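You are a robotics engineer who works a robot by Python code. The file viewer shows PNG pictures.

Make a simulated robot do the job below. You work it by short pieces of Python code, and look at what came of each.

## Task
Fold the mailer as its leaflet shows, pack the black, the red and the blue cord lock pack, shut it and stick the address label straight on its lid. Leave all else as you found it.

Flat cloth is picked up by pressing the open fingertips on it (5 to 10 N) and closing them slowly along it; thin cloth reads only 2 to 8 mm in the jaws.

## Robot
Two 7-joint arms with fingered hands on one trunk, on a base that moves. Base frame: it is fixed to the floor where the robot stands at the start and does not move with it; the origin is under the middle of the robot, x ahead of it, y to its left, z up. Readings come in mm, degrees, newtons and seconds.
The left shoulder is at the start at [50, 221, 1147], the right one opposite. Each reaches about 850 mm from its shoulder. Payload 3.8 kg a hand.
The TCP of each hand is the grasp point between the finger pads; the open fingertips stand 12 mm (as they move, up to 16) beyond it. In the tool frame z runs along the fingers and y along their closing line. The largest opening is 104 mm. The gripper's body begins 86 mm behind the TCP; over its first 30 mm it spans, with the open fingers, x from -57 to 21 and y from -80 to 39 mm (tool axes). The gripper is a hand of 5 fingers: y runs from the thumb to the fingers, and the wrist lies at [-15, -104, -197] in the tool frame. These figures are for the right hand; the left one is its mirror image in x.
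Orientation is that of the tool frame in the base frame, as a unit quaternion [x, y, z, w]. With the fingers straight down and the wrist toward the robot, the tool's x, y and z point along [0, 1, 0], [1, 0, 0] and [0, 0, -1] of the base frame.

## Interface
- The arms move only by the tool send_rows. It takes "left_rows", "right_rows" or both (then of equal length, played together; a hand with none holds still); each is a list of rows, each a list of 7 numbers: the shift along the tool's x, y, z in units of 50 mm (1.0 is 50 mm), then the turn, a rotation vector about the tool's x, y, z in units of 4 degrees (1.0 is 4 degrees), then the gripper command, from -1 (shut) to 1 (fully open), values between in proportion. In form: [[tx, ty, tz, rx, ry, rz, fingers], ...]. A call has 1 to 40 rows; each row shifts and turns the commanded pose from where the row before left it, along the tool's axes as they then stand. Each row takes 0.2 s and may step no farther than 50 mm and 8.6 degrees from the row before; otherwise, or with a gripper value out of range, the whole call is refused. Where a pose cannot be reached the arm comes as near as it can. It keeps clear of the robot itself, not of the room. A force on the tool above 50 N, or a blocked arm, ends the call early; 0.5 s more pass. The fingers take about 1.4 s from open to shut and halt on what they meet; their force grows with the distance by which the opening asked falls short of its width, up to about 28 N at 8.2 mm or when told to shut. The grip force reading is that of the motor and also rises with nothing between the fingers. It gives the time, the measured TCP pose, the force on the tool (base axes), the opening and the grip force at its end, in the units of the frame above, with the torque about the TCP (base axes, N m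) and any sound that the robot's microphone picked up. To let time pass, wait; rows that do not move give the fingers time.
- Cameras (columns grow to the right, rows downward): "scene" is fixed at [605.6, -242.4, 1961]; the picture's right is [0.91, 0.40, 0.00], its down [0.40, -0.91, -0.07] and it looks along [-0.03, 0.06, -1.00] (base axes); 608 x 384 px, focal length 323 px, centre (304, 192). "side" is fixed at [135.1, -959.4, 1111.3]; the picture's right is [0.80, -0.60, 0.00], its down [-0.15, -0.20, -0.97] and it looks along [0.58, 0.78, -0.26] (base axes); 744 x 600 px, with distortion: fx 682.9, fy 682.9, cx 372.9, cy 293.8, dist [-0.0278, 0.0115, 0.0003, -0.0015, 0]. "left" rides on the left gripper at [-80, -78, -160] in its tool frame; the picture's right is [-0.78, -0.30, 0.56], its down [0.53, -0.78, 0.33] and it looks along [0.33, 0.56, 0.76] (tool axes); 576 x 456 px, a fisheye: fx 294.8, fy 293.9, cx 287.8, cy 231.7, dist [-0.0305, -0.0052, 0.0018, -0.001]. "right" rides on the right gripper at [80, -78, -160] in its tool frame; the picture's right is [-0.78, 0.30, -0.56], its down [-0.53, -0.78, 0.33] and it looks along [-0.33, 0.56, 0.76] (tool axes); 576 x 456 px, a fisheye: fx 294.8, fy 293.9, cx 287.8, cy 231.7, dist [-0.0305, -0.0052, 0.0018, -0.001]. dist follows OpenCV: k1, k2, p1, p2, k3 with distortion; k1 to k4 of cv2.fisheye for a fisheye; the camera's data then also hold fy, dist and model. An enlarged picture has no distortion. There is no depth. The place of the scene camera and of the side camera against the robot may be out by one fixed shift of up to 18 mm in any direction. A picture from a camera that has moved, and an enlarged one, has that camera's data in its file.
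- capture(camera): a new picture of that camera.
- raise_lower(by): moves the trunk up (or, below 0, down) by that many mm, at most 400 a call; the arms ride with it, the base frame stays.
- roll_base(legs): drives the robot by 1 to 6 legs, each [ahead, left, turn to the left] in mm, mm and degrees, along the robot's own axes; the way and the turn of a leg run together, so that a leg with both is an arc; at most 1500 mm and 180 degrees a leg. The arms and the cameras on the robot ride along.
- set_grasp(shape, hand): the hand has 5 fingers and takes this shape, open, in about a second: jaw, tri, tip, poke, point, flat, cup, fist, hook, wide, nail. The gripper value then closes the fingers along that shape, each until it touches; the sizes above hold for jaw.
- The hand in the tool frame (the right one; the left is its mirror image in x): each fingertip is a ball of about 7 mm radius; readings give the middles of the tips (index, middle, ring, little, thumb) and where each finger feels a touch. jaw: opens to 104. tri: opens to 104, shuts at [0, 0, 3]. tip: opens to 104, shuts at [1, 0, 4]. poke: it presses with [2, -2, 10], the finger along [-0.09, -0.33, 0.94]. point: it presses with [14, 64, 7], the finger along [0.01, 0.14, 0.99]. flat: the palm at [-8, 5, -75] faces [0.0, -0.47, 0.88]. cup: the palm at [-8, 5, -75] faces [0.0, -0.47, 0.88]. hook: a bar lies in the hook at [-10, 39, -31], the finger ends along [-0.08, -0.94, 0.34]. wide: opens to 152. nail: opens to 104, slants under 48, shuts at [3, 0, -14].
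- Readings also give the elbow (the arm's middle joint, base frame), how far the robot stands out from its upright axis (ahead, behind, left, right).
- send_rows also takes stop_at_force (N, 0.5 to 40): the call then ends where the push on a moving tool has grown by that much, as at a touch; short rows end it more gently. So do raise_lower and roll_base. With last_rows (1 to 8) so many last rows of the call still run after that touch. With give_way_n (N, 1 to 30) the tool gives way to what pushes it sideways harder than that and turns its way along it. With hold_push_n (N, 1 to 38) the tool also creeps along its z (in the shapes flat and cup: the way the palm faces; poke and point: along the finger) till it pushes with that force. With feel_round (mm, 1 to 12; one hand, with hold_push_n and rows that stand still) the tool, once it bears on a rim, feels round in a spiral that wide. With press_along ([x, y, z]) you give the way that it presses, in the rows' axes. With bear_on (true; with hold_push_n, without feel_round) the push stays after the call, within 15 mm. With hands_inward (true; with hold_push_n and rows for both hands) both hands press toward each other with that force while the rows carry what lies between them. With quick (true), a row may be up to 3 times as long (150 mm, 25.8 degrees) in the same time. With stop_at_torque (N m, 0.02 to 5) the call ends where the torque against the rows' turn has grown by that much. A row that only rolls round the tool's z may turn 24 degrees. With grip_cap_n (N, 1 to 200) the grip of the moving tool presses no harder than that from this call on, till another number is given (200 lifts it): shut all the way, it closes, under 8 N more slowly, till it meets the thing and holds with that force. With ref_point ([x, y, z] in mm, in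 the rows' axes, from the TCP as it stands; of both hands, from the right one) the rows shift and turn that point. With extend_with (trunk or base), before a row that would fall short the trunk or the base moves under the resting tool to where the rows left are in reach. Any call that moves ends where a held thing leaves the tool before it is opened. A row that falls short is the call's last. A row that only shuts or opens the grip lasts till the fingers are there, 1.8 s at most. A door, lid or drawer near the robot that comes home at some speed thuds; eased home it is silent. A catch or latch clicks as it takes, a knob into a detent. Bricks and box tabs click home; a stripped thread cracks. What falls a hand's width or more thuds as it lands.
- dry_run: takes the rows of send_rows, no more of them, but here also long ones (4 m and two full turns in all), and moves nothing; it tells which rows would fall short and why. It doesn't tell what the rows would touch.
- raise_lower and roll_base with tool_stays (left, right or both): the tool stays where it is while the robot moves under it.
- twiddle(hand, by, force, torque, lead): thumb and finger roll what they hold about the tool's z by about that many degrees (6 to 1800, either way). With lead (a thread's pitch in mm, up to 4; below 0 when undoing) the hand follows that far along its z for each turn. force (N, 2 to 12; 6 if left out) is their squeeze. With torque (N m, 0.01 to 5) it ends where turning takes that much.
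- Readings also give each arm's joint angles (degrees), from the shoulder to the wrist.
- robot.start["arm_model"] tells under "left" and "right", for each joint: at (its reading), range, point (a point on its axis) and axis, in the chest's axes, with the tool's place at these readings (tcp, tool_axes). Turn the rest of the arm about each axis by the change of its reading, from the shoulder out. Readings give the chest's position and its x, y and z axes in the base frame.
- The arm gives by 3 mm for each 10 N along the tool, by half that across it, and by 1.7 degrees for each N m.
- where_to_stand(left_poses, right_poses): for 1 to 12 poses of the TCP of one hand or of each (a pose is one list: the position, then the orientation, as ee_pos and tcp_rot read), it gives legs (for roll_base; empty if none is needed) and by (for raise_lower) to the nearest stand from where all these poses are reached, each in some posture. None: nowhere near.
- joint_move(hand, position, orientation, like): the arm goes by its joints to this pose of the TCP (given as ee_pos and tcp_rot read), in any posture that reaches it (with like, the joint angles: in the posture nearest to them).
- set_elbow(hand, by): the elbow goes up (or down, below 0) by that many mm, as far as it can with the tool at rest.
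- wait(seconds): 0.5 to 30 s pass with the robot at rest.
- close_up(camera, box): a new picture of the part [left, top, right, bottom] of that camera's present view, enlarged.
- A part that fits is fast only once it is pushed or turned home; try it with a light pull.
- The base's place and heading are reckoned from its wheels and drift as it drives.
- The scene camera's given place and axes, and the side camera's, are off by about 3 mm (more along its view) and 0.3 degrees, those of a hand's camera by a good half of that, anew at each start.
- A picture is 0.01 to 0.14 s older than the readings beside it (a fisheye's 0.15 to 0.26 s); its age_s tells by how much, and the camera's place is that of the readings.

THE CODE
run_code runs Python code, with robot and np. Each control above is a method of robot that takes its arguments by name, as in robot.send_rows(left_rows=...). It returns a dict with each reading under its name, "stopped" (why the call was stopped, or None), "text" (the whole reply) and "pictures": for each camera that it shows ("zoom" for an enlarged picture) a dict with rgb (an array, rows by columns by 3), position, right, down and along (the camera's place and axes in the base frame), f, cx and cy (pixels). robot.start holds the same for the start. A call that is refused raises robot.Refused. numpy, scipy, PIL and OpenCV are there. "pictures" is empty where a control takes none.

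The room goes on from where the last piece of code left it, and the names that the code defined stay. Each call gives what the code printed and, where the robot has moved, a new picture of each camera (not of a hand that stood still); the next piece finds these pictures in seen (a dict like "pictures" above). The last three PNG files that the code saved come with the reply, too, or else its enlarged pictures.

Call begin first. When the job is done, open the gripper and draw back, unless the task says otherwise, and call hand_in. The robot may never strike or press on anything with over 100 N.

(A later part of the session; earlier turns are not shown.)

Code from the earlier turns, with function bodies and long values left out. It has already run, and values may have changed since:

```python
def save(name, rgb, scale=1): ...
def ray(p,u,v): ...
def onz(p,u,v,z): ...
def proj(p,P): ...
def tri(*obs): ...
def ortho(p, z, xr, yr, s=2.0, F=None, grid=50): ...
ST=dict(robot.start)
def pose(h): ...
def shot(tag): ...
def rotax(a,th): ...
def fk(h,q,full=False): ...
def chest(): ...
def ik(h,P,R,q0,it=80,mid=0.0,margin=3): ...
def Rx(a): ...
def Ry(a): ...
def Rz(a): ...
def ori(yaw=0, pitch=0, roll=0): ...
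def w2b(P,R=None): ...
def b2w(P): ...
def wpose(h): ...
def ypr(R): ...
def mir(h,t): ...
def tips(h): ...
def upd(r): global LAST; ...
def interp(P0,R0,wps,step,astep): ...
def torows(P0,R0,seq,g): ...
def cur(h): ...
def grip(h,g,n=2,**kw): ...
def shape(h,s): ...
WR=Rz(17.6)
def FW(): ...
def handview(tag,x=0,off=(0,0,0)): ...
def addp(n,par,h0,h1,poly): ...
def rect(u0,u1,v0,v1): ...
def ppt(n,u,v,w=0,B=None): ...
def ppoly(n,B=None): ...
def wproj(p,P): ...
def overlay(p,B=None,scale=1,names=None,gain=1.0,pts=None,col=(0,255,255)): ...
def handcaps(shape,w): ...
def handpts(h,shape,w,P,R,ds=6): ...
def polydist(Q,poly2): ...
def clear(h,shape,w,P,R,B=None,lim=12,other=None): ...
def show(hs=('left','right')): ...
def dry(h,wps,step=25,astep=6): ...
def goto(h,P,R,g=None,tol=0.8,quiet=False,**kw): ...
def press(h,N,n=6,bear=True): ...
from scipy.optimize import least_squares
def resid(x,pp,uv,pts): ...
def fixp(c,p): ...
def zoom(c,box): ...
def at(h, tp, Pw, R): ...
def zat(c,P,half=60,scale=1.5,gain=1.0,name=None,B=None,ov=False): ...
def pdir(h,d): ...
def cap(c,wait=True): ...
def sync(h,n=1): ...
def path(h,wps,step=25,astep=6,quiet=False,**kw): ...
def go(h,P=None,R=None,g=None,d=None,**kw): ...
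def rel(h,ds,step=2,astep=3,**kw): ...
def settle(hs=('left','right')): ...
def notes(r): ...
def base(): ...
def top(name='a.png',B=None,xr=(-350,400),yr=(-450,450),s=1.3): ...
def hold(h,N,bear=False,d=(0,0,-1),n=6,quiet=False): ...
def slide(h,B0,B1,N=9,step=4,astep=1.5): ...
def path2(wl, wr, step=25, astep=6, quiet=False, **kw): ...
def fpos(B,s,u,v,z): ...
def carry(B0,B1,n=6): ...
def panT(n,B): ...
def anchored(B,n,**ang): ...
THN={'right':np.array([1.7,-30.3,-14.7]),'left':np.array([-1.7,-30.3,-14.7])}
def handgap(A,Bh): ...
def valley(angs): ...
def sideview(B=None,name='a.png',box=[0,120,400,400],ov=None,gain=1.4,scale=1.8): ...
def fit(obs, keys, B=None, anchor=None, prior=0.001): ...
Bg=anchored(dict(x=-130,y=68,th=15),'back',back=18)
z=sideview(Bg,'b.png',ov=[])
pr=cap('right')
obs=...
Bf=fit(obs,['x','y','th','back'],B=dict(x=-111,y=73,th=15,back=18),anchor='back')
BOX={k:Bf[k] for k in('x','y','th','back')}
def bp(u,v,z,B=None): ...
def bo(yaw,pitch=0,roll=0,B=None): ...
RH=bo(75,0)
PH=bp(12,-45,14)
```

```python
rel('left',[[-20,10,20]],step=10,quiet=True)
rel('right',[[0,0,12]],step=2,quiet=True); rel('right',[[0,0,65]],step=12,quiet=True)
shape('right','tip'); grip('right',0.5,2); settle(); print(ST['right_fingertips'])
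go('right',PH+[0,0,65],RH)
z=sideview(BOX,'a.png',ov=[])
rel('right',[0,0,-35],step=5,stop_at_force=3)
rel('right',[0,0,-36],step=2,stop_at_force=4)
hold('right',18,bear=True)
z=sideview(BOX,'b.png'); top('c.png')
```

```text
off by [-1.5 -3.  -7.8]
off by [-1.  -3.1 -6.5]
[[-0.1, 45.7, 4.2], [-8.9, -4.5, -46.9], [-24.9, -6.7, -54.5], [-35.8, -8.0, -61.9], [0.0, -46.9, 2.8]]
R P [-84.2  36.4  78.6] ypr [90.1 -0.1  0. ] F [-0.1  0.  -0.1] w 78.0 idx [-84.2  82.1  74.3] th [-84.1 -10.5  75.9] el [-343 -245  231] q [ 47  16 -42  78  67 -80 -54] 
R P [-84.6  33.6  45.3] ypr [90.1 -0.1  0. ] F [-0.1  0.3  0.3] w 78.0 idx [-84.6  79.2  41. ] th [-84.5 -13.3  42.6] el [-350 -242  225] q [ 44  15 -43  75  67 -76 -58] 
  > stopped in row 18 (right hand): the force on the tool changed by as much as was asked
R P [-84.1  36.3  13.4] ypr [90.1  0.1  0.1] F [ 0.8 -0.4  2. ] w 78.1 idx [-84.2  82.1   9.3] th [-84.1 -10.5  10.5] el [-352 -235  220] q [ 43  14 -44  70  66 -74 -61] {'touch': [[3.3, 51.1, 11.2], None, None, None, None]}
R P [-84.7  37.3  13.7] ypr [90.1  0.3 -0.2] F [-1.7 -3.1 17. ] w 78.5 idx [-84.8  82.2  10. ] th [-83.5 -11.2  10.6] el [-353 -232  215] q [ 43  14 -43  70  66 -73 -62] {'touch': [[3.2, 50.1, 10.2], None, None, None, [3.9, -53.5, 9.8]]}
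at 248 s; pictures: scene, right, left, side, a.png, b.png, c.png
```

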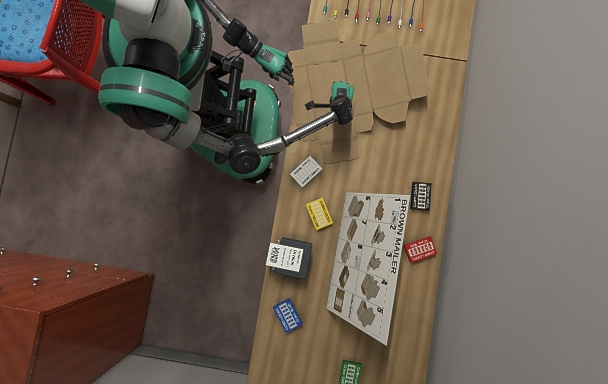

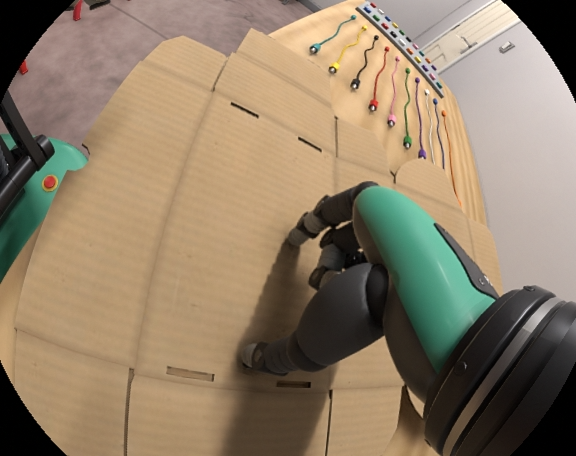

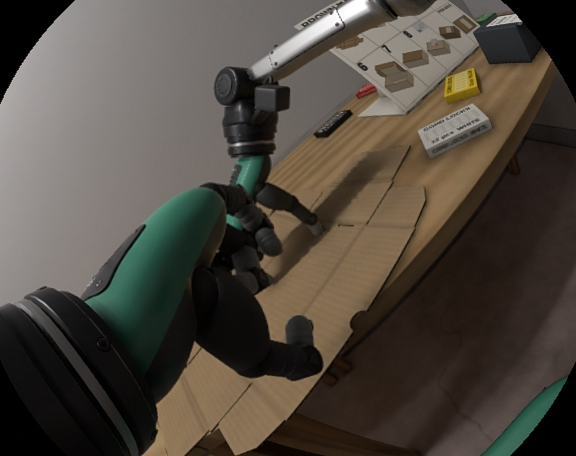

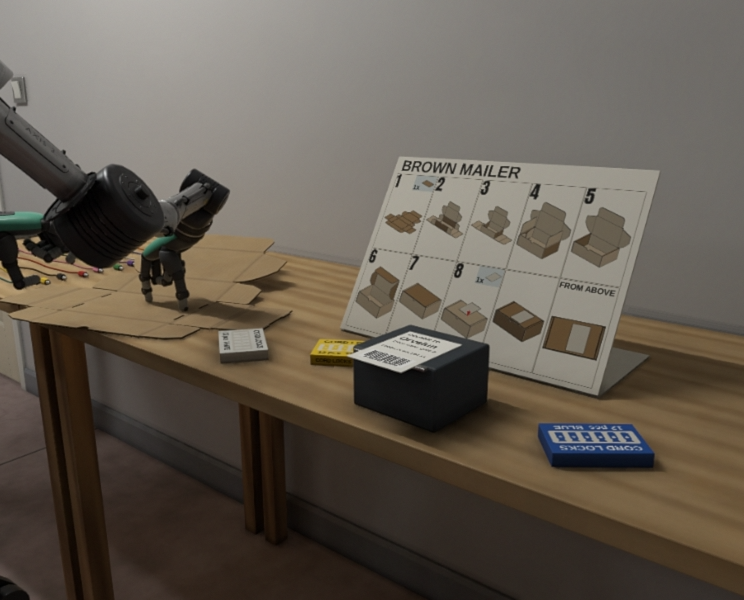

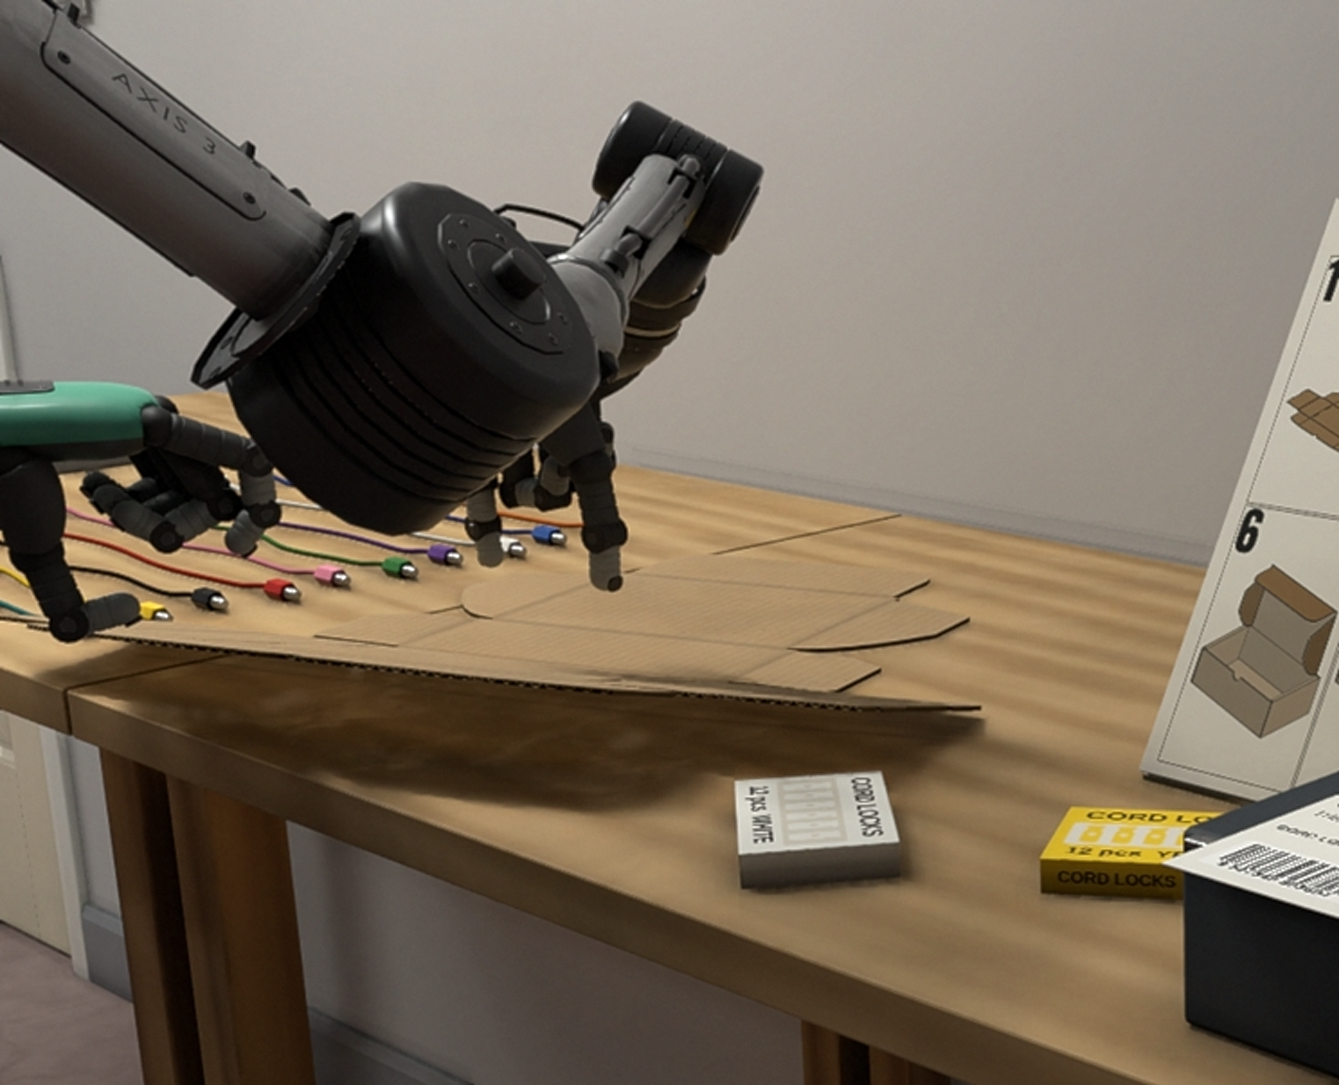

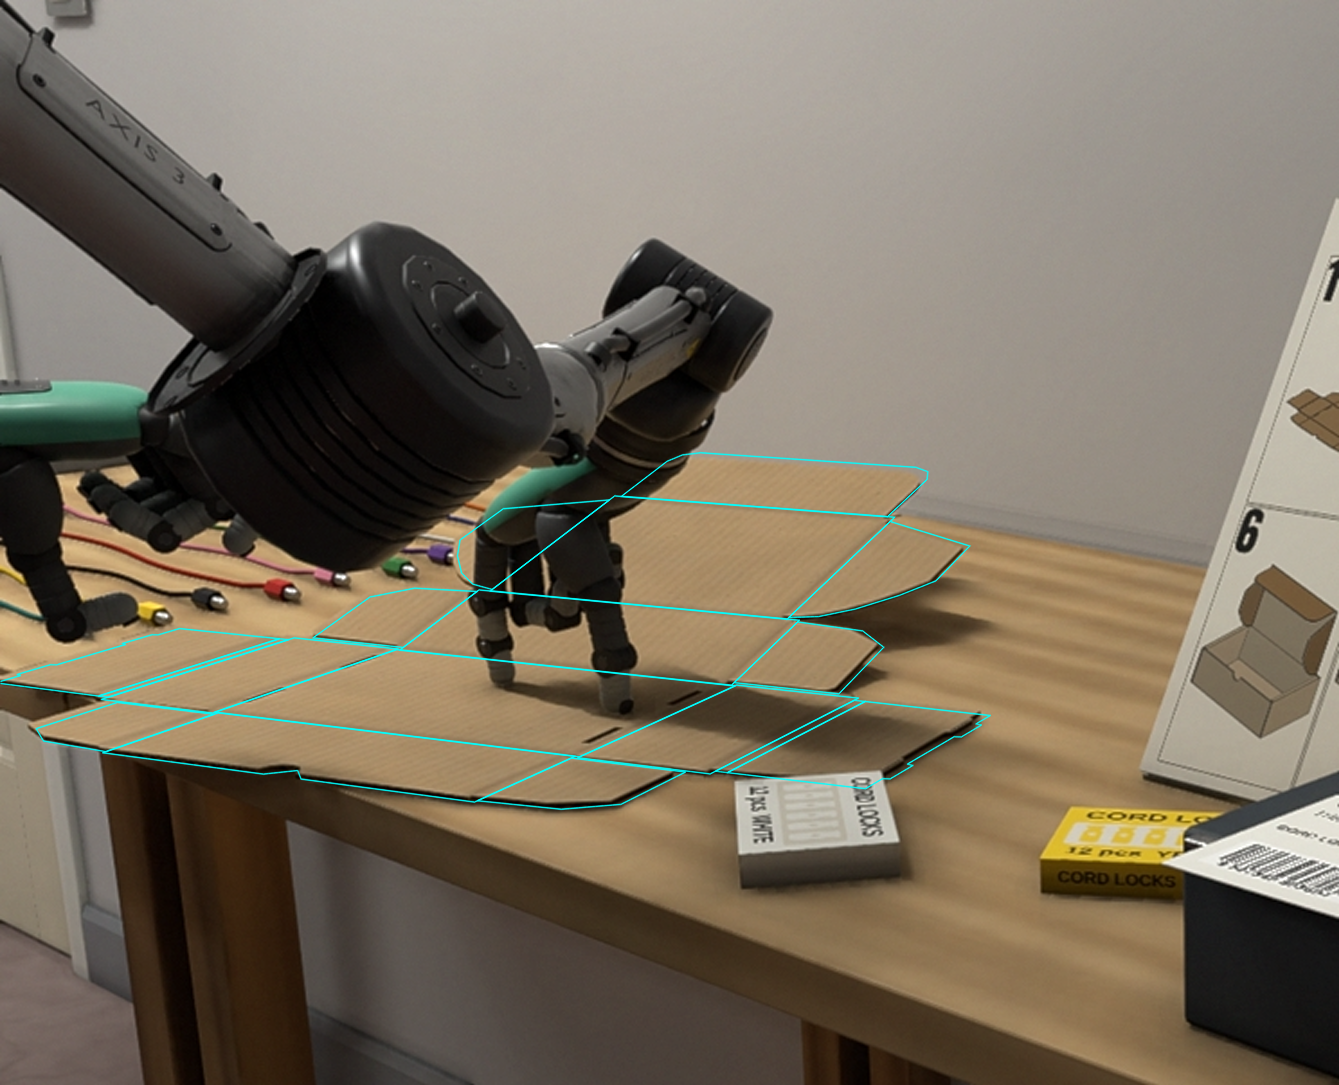

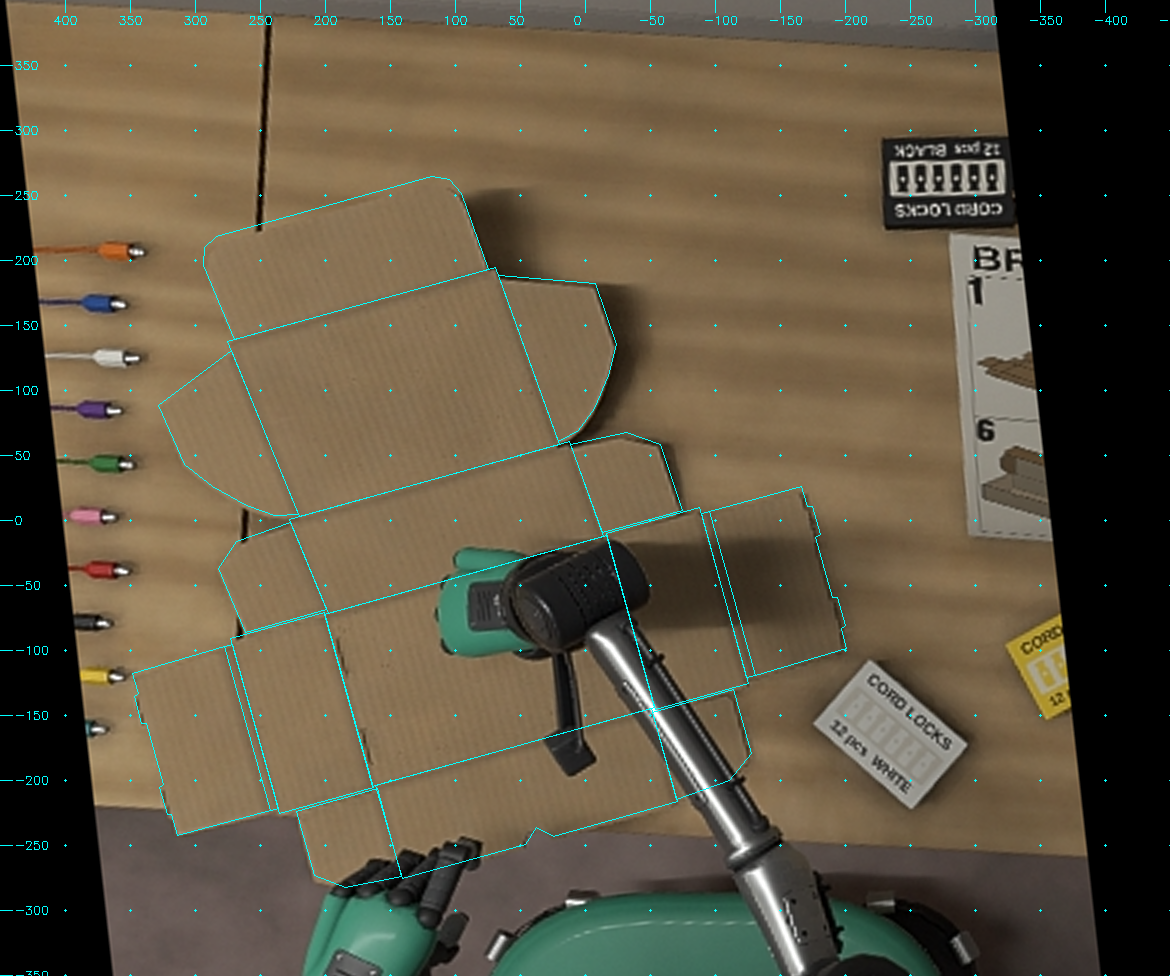

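```python
R=bo(-40,28); ub=Rz(BOX['th'])[:,0]
Q0=ppt('front',-132,78,-14)
path('left',[(at('left',THN['left'],Q0-32*ub+[0,0,35],R),R)],quiet=True)
path('left',[(at('left',THN['left'],Q0-32*ub,R),R)],step=8,stop_at_force=4,quiet=True)
path('left',[(at('left',THN['left'],Q0-2*ub,R),R)],step=4,stop_at_force=3)
def fw(angs,u=-131):
    return [(at('left',THN['left'],ppt('front',u,78,-9.5,{**BOX,'front':a}),R),R) for a in angs]
def force(h,t=0.8):
    r=upd(robot.wait(seconds=t)); return (WR.T@np.array(r[h+'_contact_force'])).round(1)
path('left',fw([0,10,20,30]),step=5); print(force('left'))
path('left',fw([40,50,60,70],-129),step=5); print(force('left'))
z=sideview({**BOX,'front':70},'b.png')
```

```text
> stopped in row 4 (right hand): the held thing left the tool; the commanded pose is now the measured one
L P [-227.3  101.9  -12. ] ypr [-24.1  27.9   0.2] F [-1.2 -0.8  0. ] w 44.1 idx [-210.4   92.2   13.2] th [-258.4  114.8  -12.9] el [-649  383  180] q [-23  28 -29 120 -26 -22  38] {'touch': [None, None, None, None, [8.7, -40.8, -35.6]]}
L P [-219.7  102.7   23.9] ypr [-24.2  28.1   0.2] F [-0.5  0.7 -5.5] w 44.0 idx [-202.9   92.9   49.2] th [-250.8  115.6   22.9] el [-636  400  186] q [-21  31 -29 126 -21 -28  36] {'touch': [None, None, None, None, [1.1, -25.4, -17.5]]}
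[-0.6 -0.9 -3.8]
L P [-191.3  110.8   56.4] ypr [-24.2  28.2   0.1] F [-3.   0.6 -2.6] w 44.0 idx [-174.5  101.1   81.7] th [-222.4  123.8   55.4] el [-600  417  187] q [-14  35 -29 129 -12 -34  35] {'touch': [None, None, None, None, [2.7, -25.2, -13.4]]}
[-2.5  0.1 -2.9]
at 261 s; pictures: scene, left, side, b.png
```

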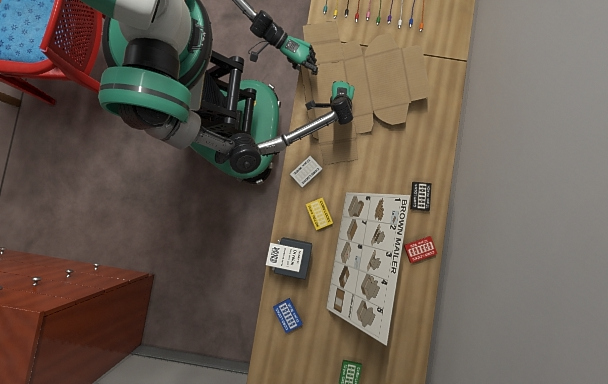

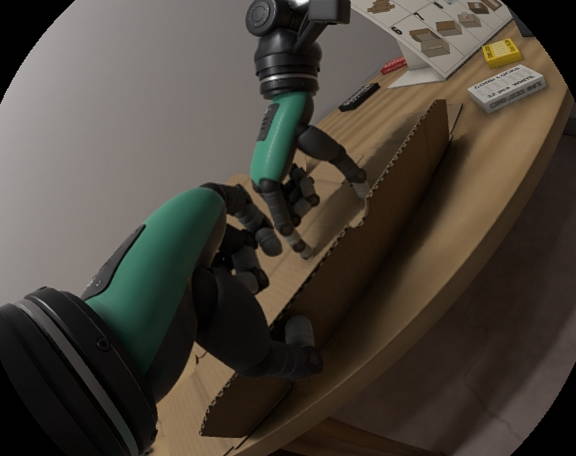

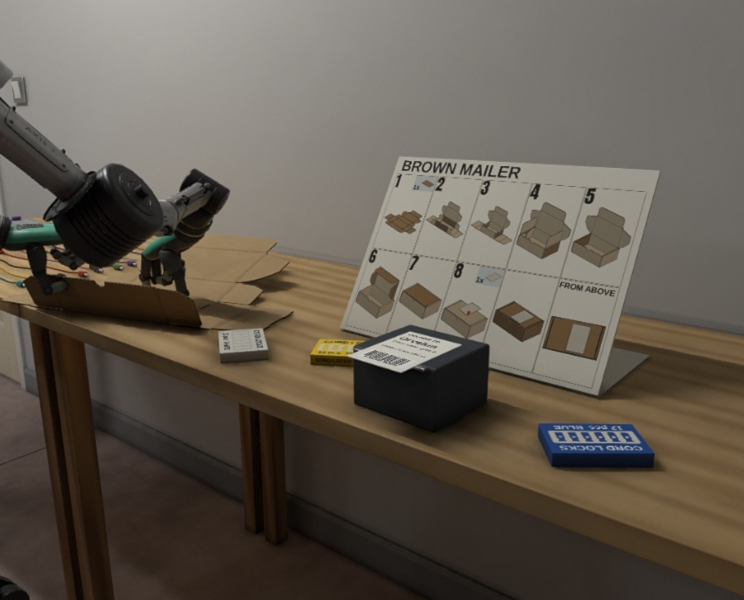

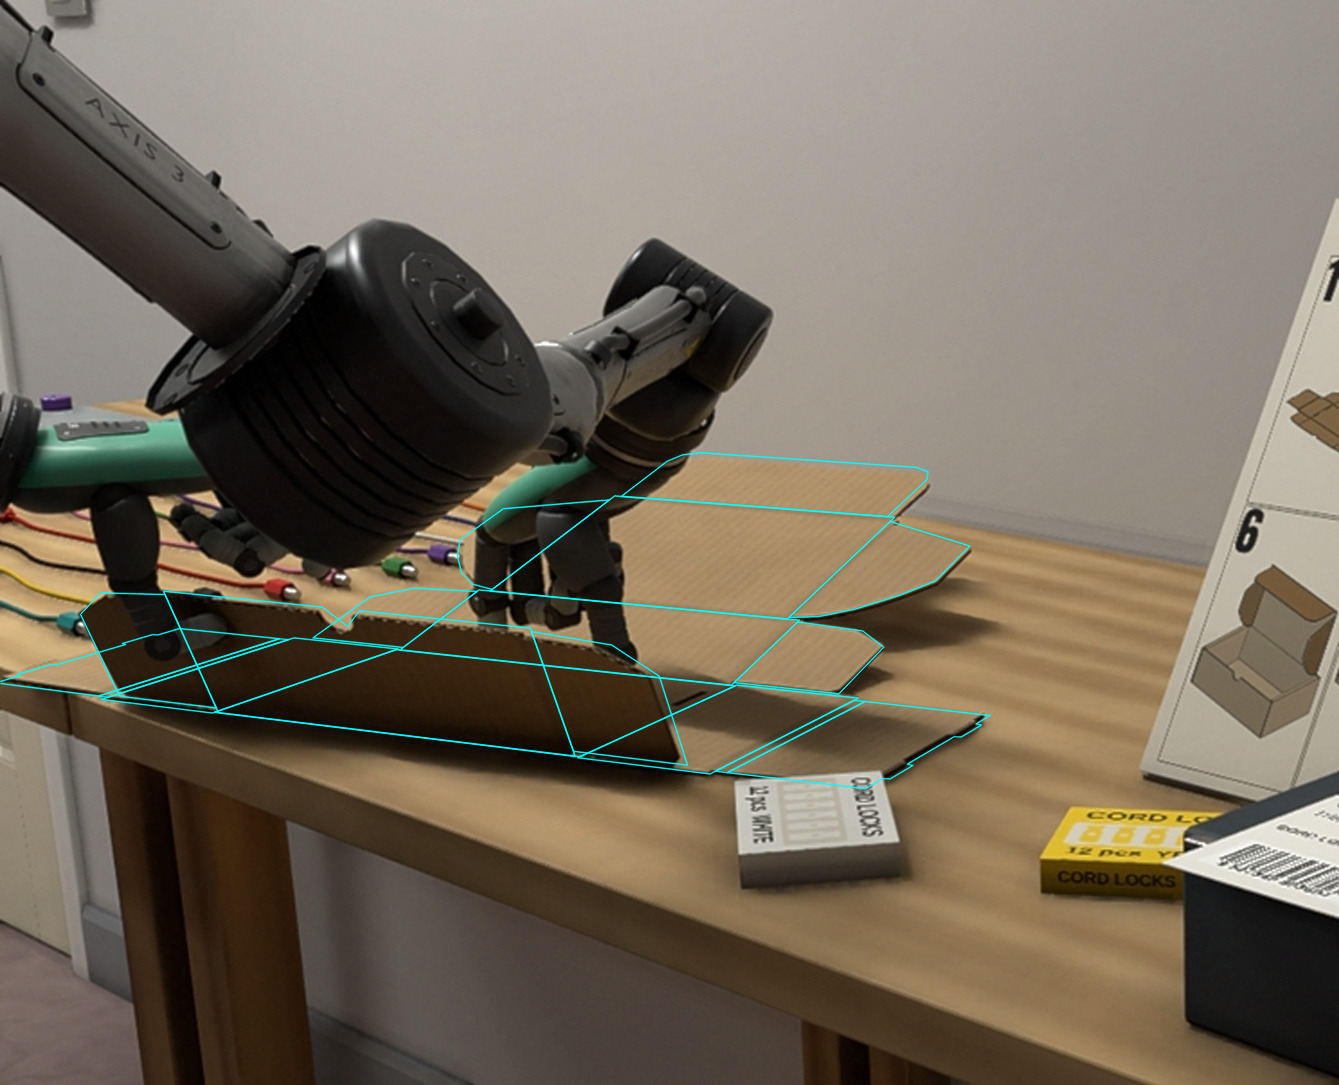

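```python
show('right')
if ST['right_contact_force'][2]<14: hold('right',18,bear=True)
path('left',fw([80,90,100],-129),step=5); print(force('left'))
path('left',fw([108,115],-130),step=5); print(force('left',1.5))
z1=sideview({**BOX,'front':115},'a.png',box=[0,200,300,380])
path('left',fw([105,95,85,75,65],-129),step=5); print(force('left',2))
z2=sideview({**BOX,'front':90},'b.png',box=[0,200,300,380])
pr=cap('right'); save('c.png',overlay(pr,{**BOX,'front':90},scale=2))
```

```text
R P [-82.1  38.   12.9] ypr [90.3  0.3 -0.4] F [ 0.3  1.2 15.8] w 75.1 idx [-82.3  84.6   9.1] th [-80.9  -8.    9. ] el [-355 -230  218] q [ 44  13 -44  69  66 -73 -62] {'touch': [[2.7, 50.7, 11.6], None, None, None, [4.3, -51.4, 10.4]]}
L P [-163.7  119.8   65. ] ypr [-24.   28.4   0. ] F [-3.1 -1.2 -1.8] w 44.1 idx [-147.   110.2   90.4] th [-194.8  132.7   63.9] el [-571  428  188] q [ -7  38 -30 127  -7 -35  35] {'touch': [None, None, None, None, [2.3, -24.8, -6.5]]}
[-3.4 -0.3 -1.6]
L P [-147.8  123.4   64.9] ypr [-24.   28.4  -0. ] F [-3.1 -0.6  0.8] w 44.1 idx [-131.   113.8   90.3] th [-178.9  136.2   63.8] el [-558  426  190] q [ -4  38 -30 124  -5 -35  35] {'touch': [None, None, None, None, [1.9, -24.4, -7.8]]}
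[-1.8 -1.1  2. ]
L P [-196.7  110.8   52.1] ypr [-24.1  28.2   0.1] F [-0.7  0.1  1.5] w 44.4 idx [-179.9  101.1   77.4] th [-227.3  123.9   51.4] el [-606  416  188] q [-15  35 -29 129 -14 -33  36] {'touch': [None, [10.5, -0.1, -24.1], None, None, None]}
[-1.2  0.2  1.6]
at 273 s; pictures: scene, left, side, a.png, b.png, c.png
```

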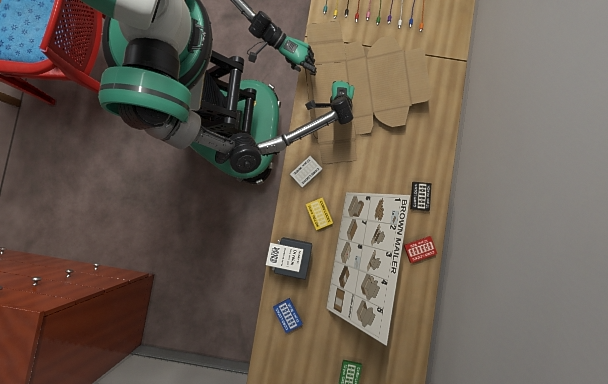

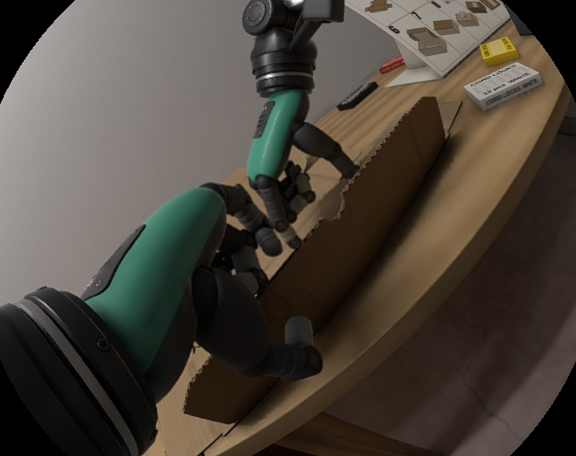

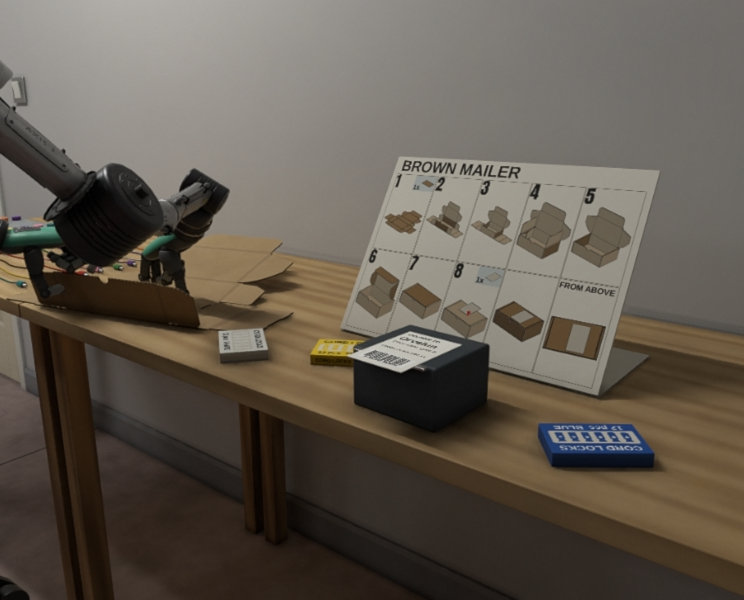

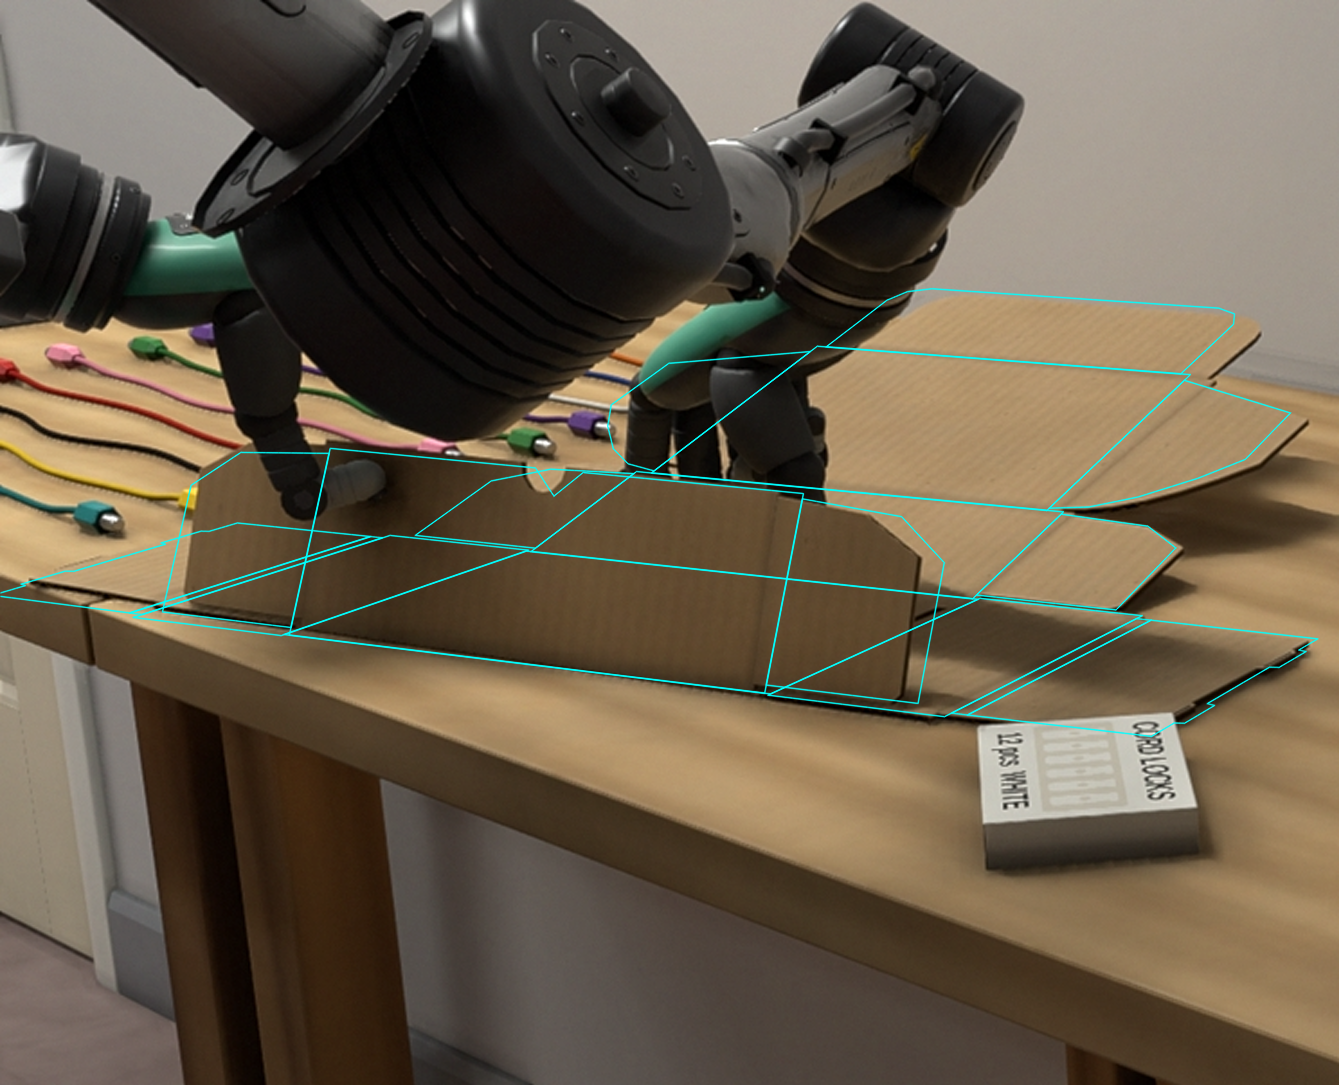

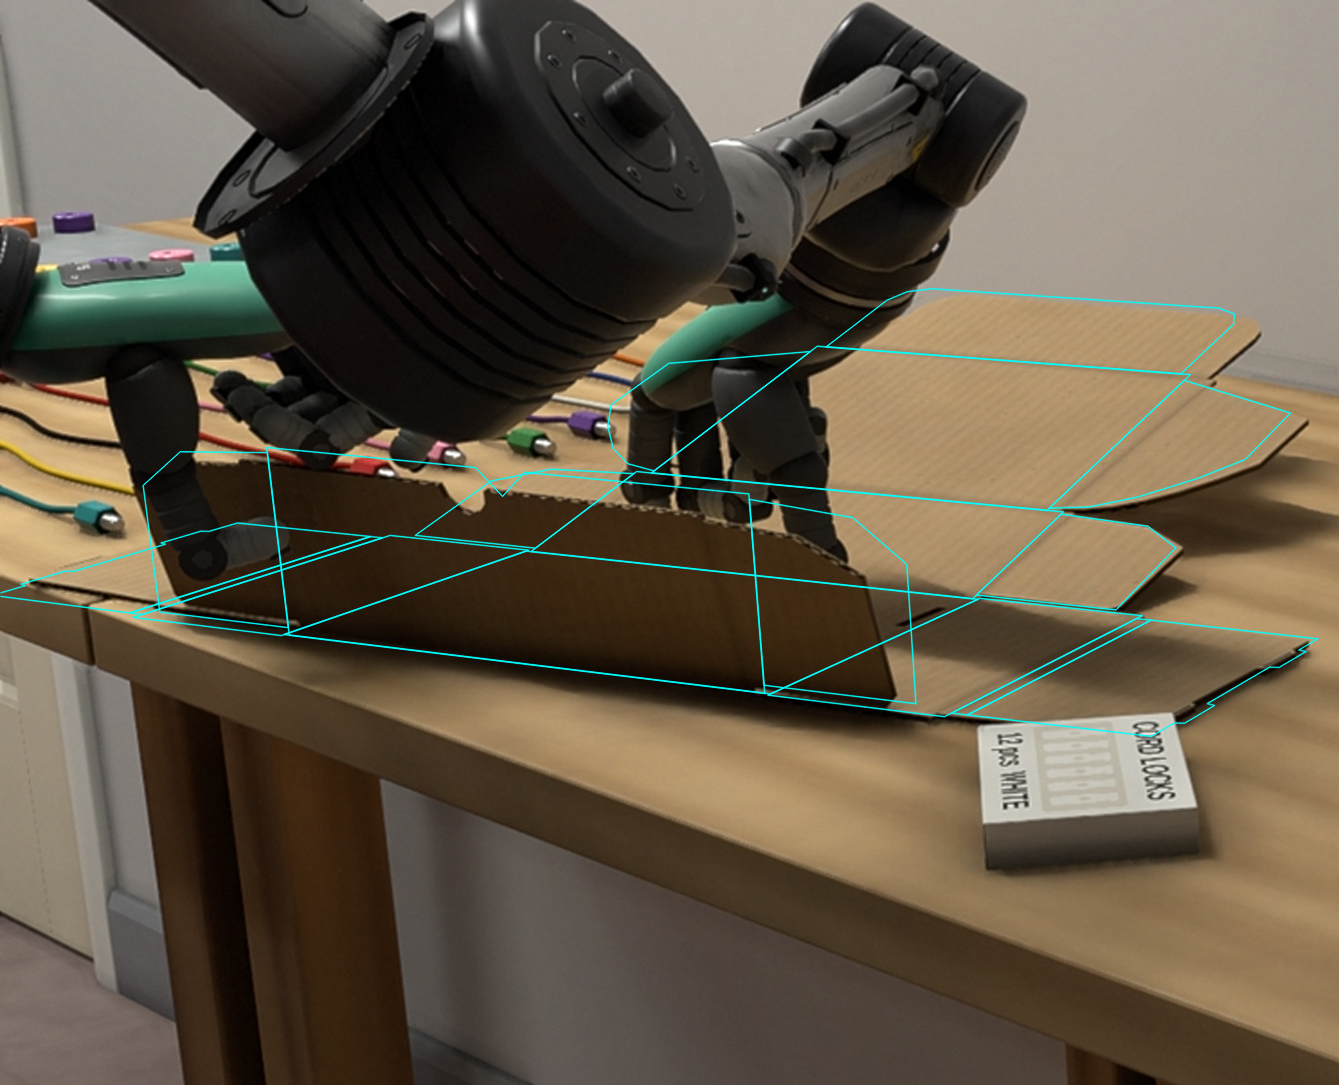

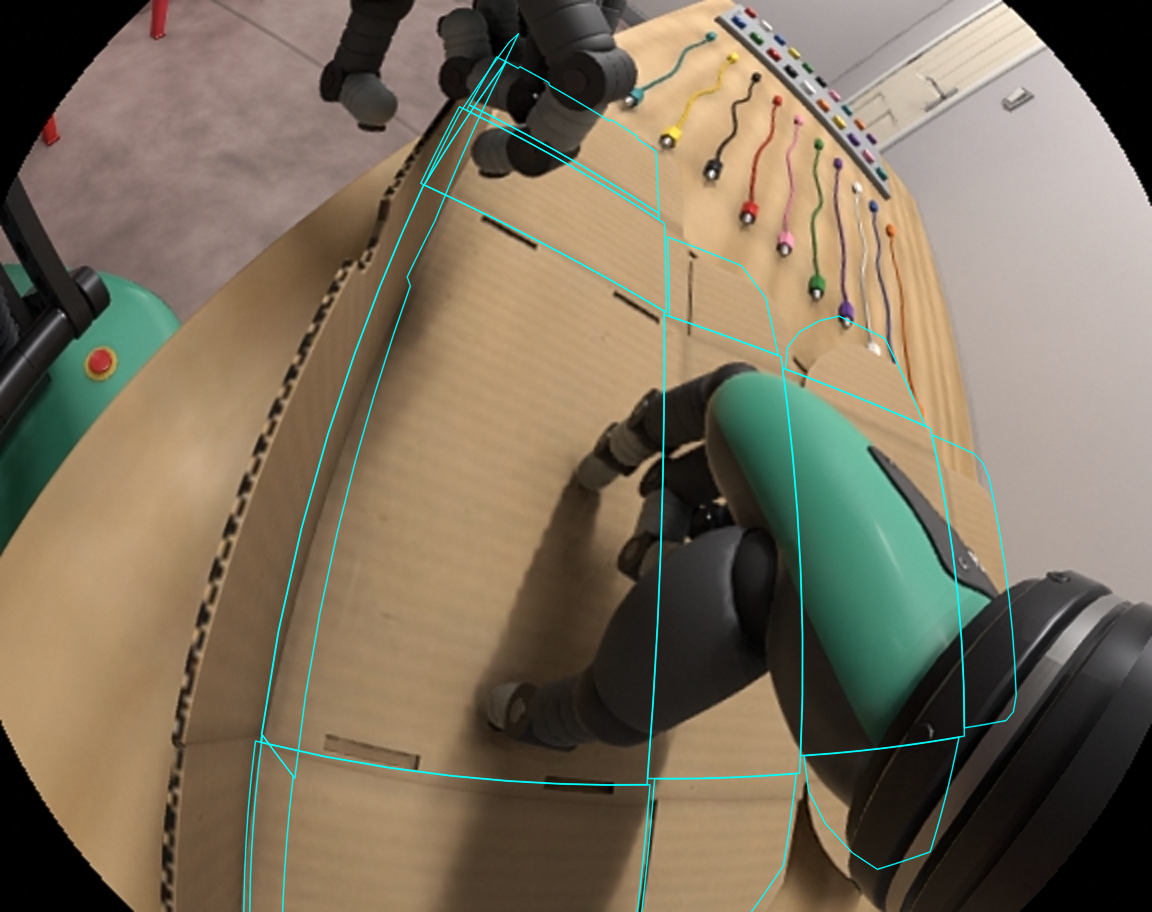

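```python
rel('left',[0,0,14],step=5)
pr=cap('right')
obs=[(pr,2,'floor',-36.3,-106,372,752),(pr,2,'floor',36.3,-106,579,785),(pr,2,'floor',-36.3,106,509,232),(pr,2,'floor',36.3,106,637,307),(pr,2,'back',70,109,689,335),(pr,2,'back',70,-109,655,800)]
Bf=fit(obs,['x','y','th'],B=BOX); BOX.update({k:Bf[k] for k in('x','y','th')})
save('c.png',overlay(pr,{**BOX,'front':80},scale=2))
z2=sideview({**BOX,'front':80},'b.png',box=[0,200,300,380])
```

```text
L P [-196.5  109.8   66.2] ypr [-24.2  28.3   0.1] F [ 0.2  0.6 -0.2] w 44.4 idx [-179.7  100.1   91.6] th [-227.1  122.9   65.4] el [-601  420  190] q [-14  36 -29 131 -12 -36  35] 
{'x': np.float64(-101.4), 'y': np.float64(72.7), 'th': np.float64(12.4)} res [ 0.7 -0.5  0.4 -0.9 -0.9  3.7 -1.4  3.  -2.1  2.  -2.2 -3.6]
at 275 s; pictures: scene, left, side, c.png, b.png
```

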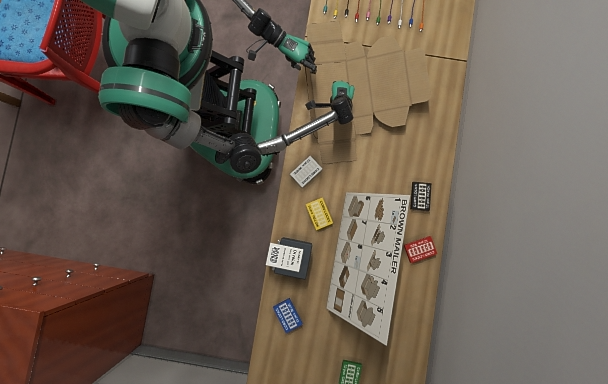

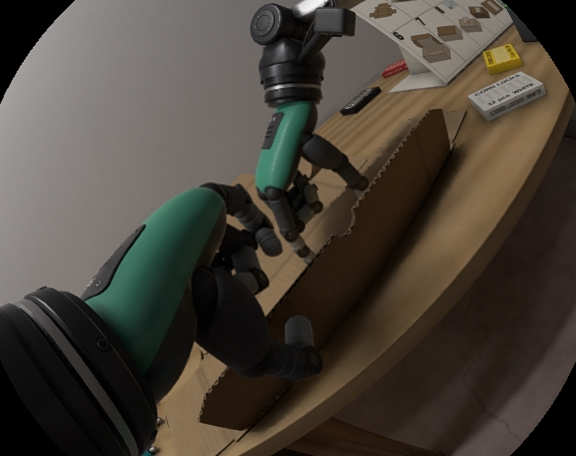

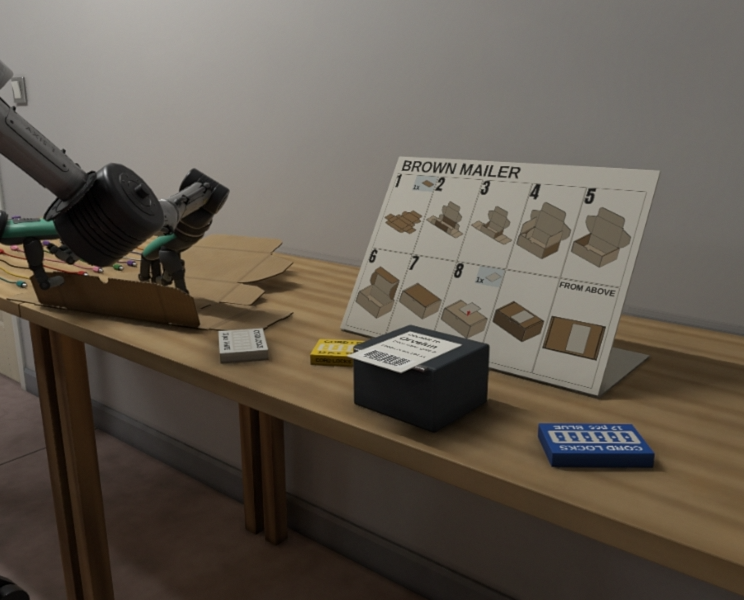

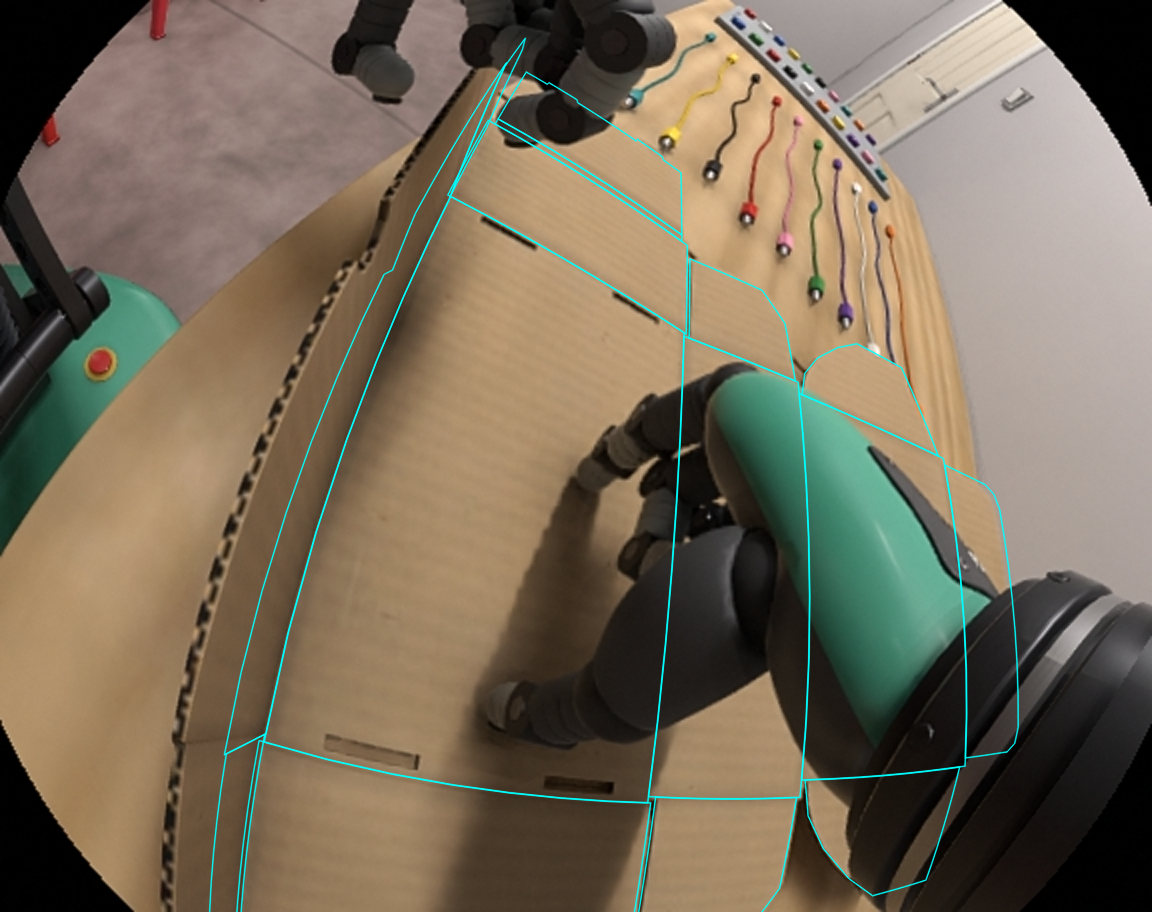

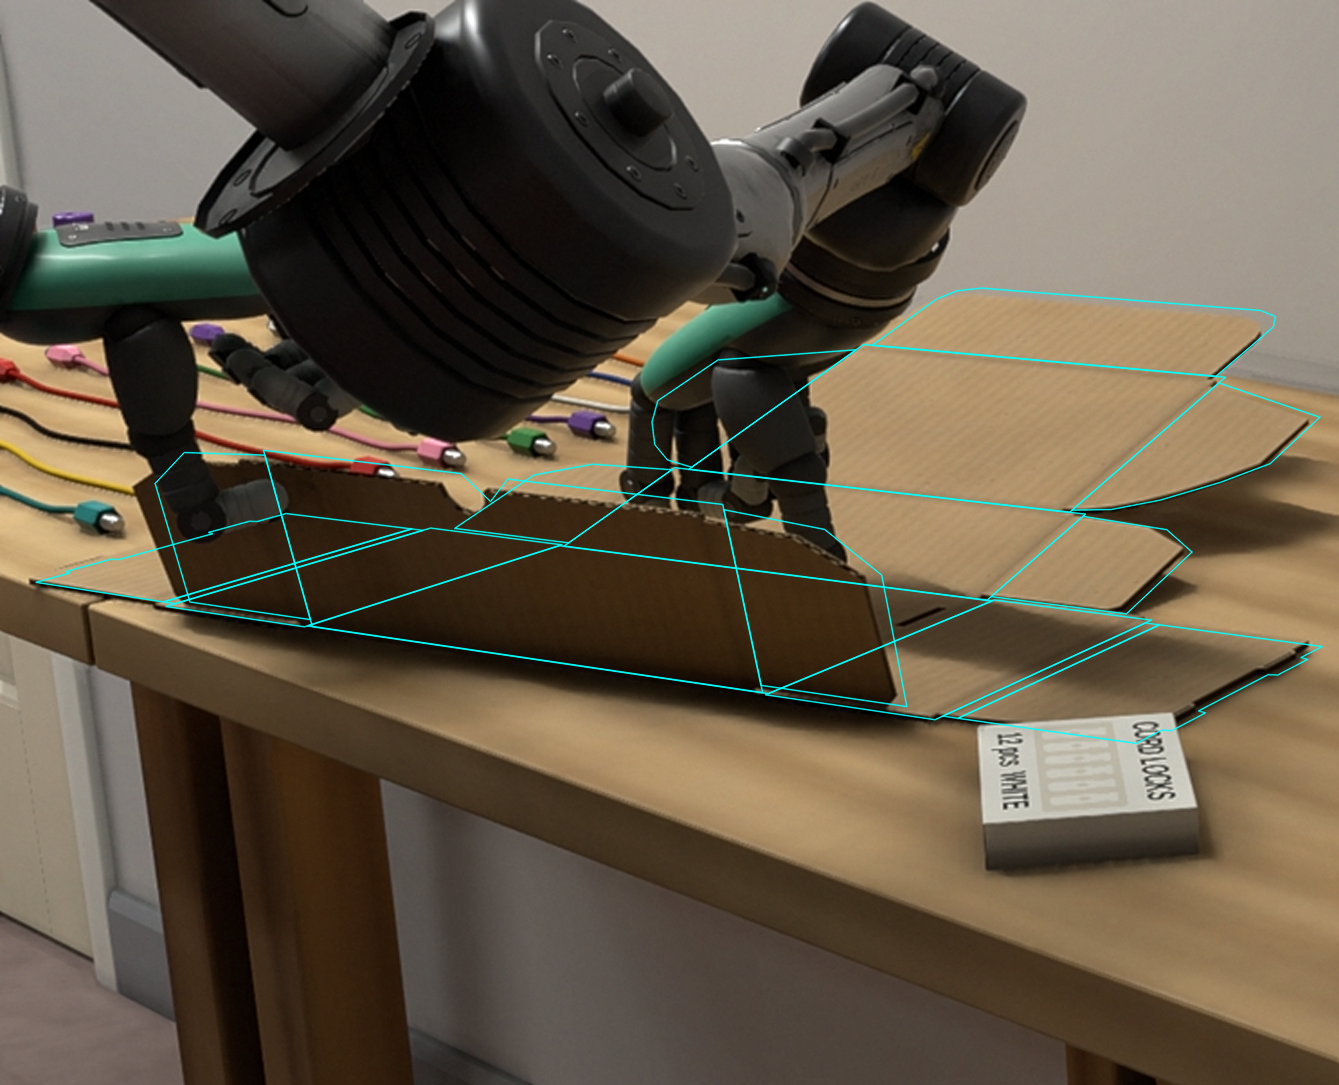

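```python
R=bo(-36,28)
path('left',fw([72],-131),step=5,quiet=True)
path('left',fw([82,92,102,110,118,125],-131),step=5); print(force('left',2))
z1=sideview({**BOX,'front':125},'a.png',box=[0,200,300,380])
path('left',fw([115,105,95,85],-133),step=5); print(force('left',1))
rel('left',[[-8,0,5],[-4,0,20]],step=5); print(force('left',2))
z2=sideview({**BOX,'front':90},'b.png',box=[0,200,300,380])
pr=cap('right'); save('c.png',overlay(pr,{**BOX,'front':90},scale=2))
```

```text
L P [-128.1  128.3   58.5] ypr [-23.5  28.3   0.1] F [-4.3 -1.8  0.2] w 44.6 idx [-111.2  118.9   83.9] th [-158.8  141.2   57.7] el [-544  424  183] q [ -1  37 -30 121  -2 -34  33] {'touch': [None, None, None, None, [2.6, -24.8, -6.9]]}
[-2.9 -1.7  2. ]
L P [-166.3  120.    63.4] ypr [-23.6  28.3   0.1] F [-1.1  1.2  0.6] w 44.1 idx [-149.4  110.5   88.8] th [-197.   132.9   62.6] el [-580  425  190] q [ -9  37 -29 127  -8 -35  35] 
[ 0.3  0.3 -1.3]
L P [-180.   119.4   90.4] ypr [-23.7  28.2   0. ] F [ 0.2  0.5 -0.3] w 44.1 idx [-163.1  109.9  115.7] th [-210.7  132.4   89.7] el [-584  432  194] q [-10  39 -28 133  -7 -39  35] 
[ 0.1 -0.3 -0.2]
at 289 s; pictures: scene, right, left, side, a.png, b.png, c.png
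```

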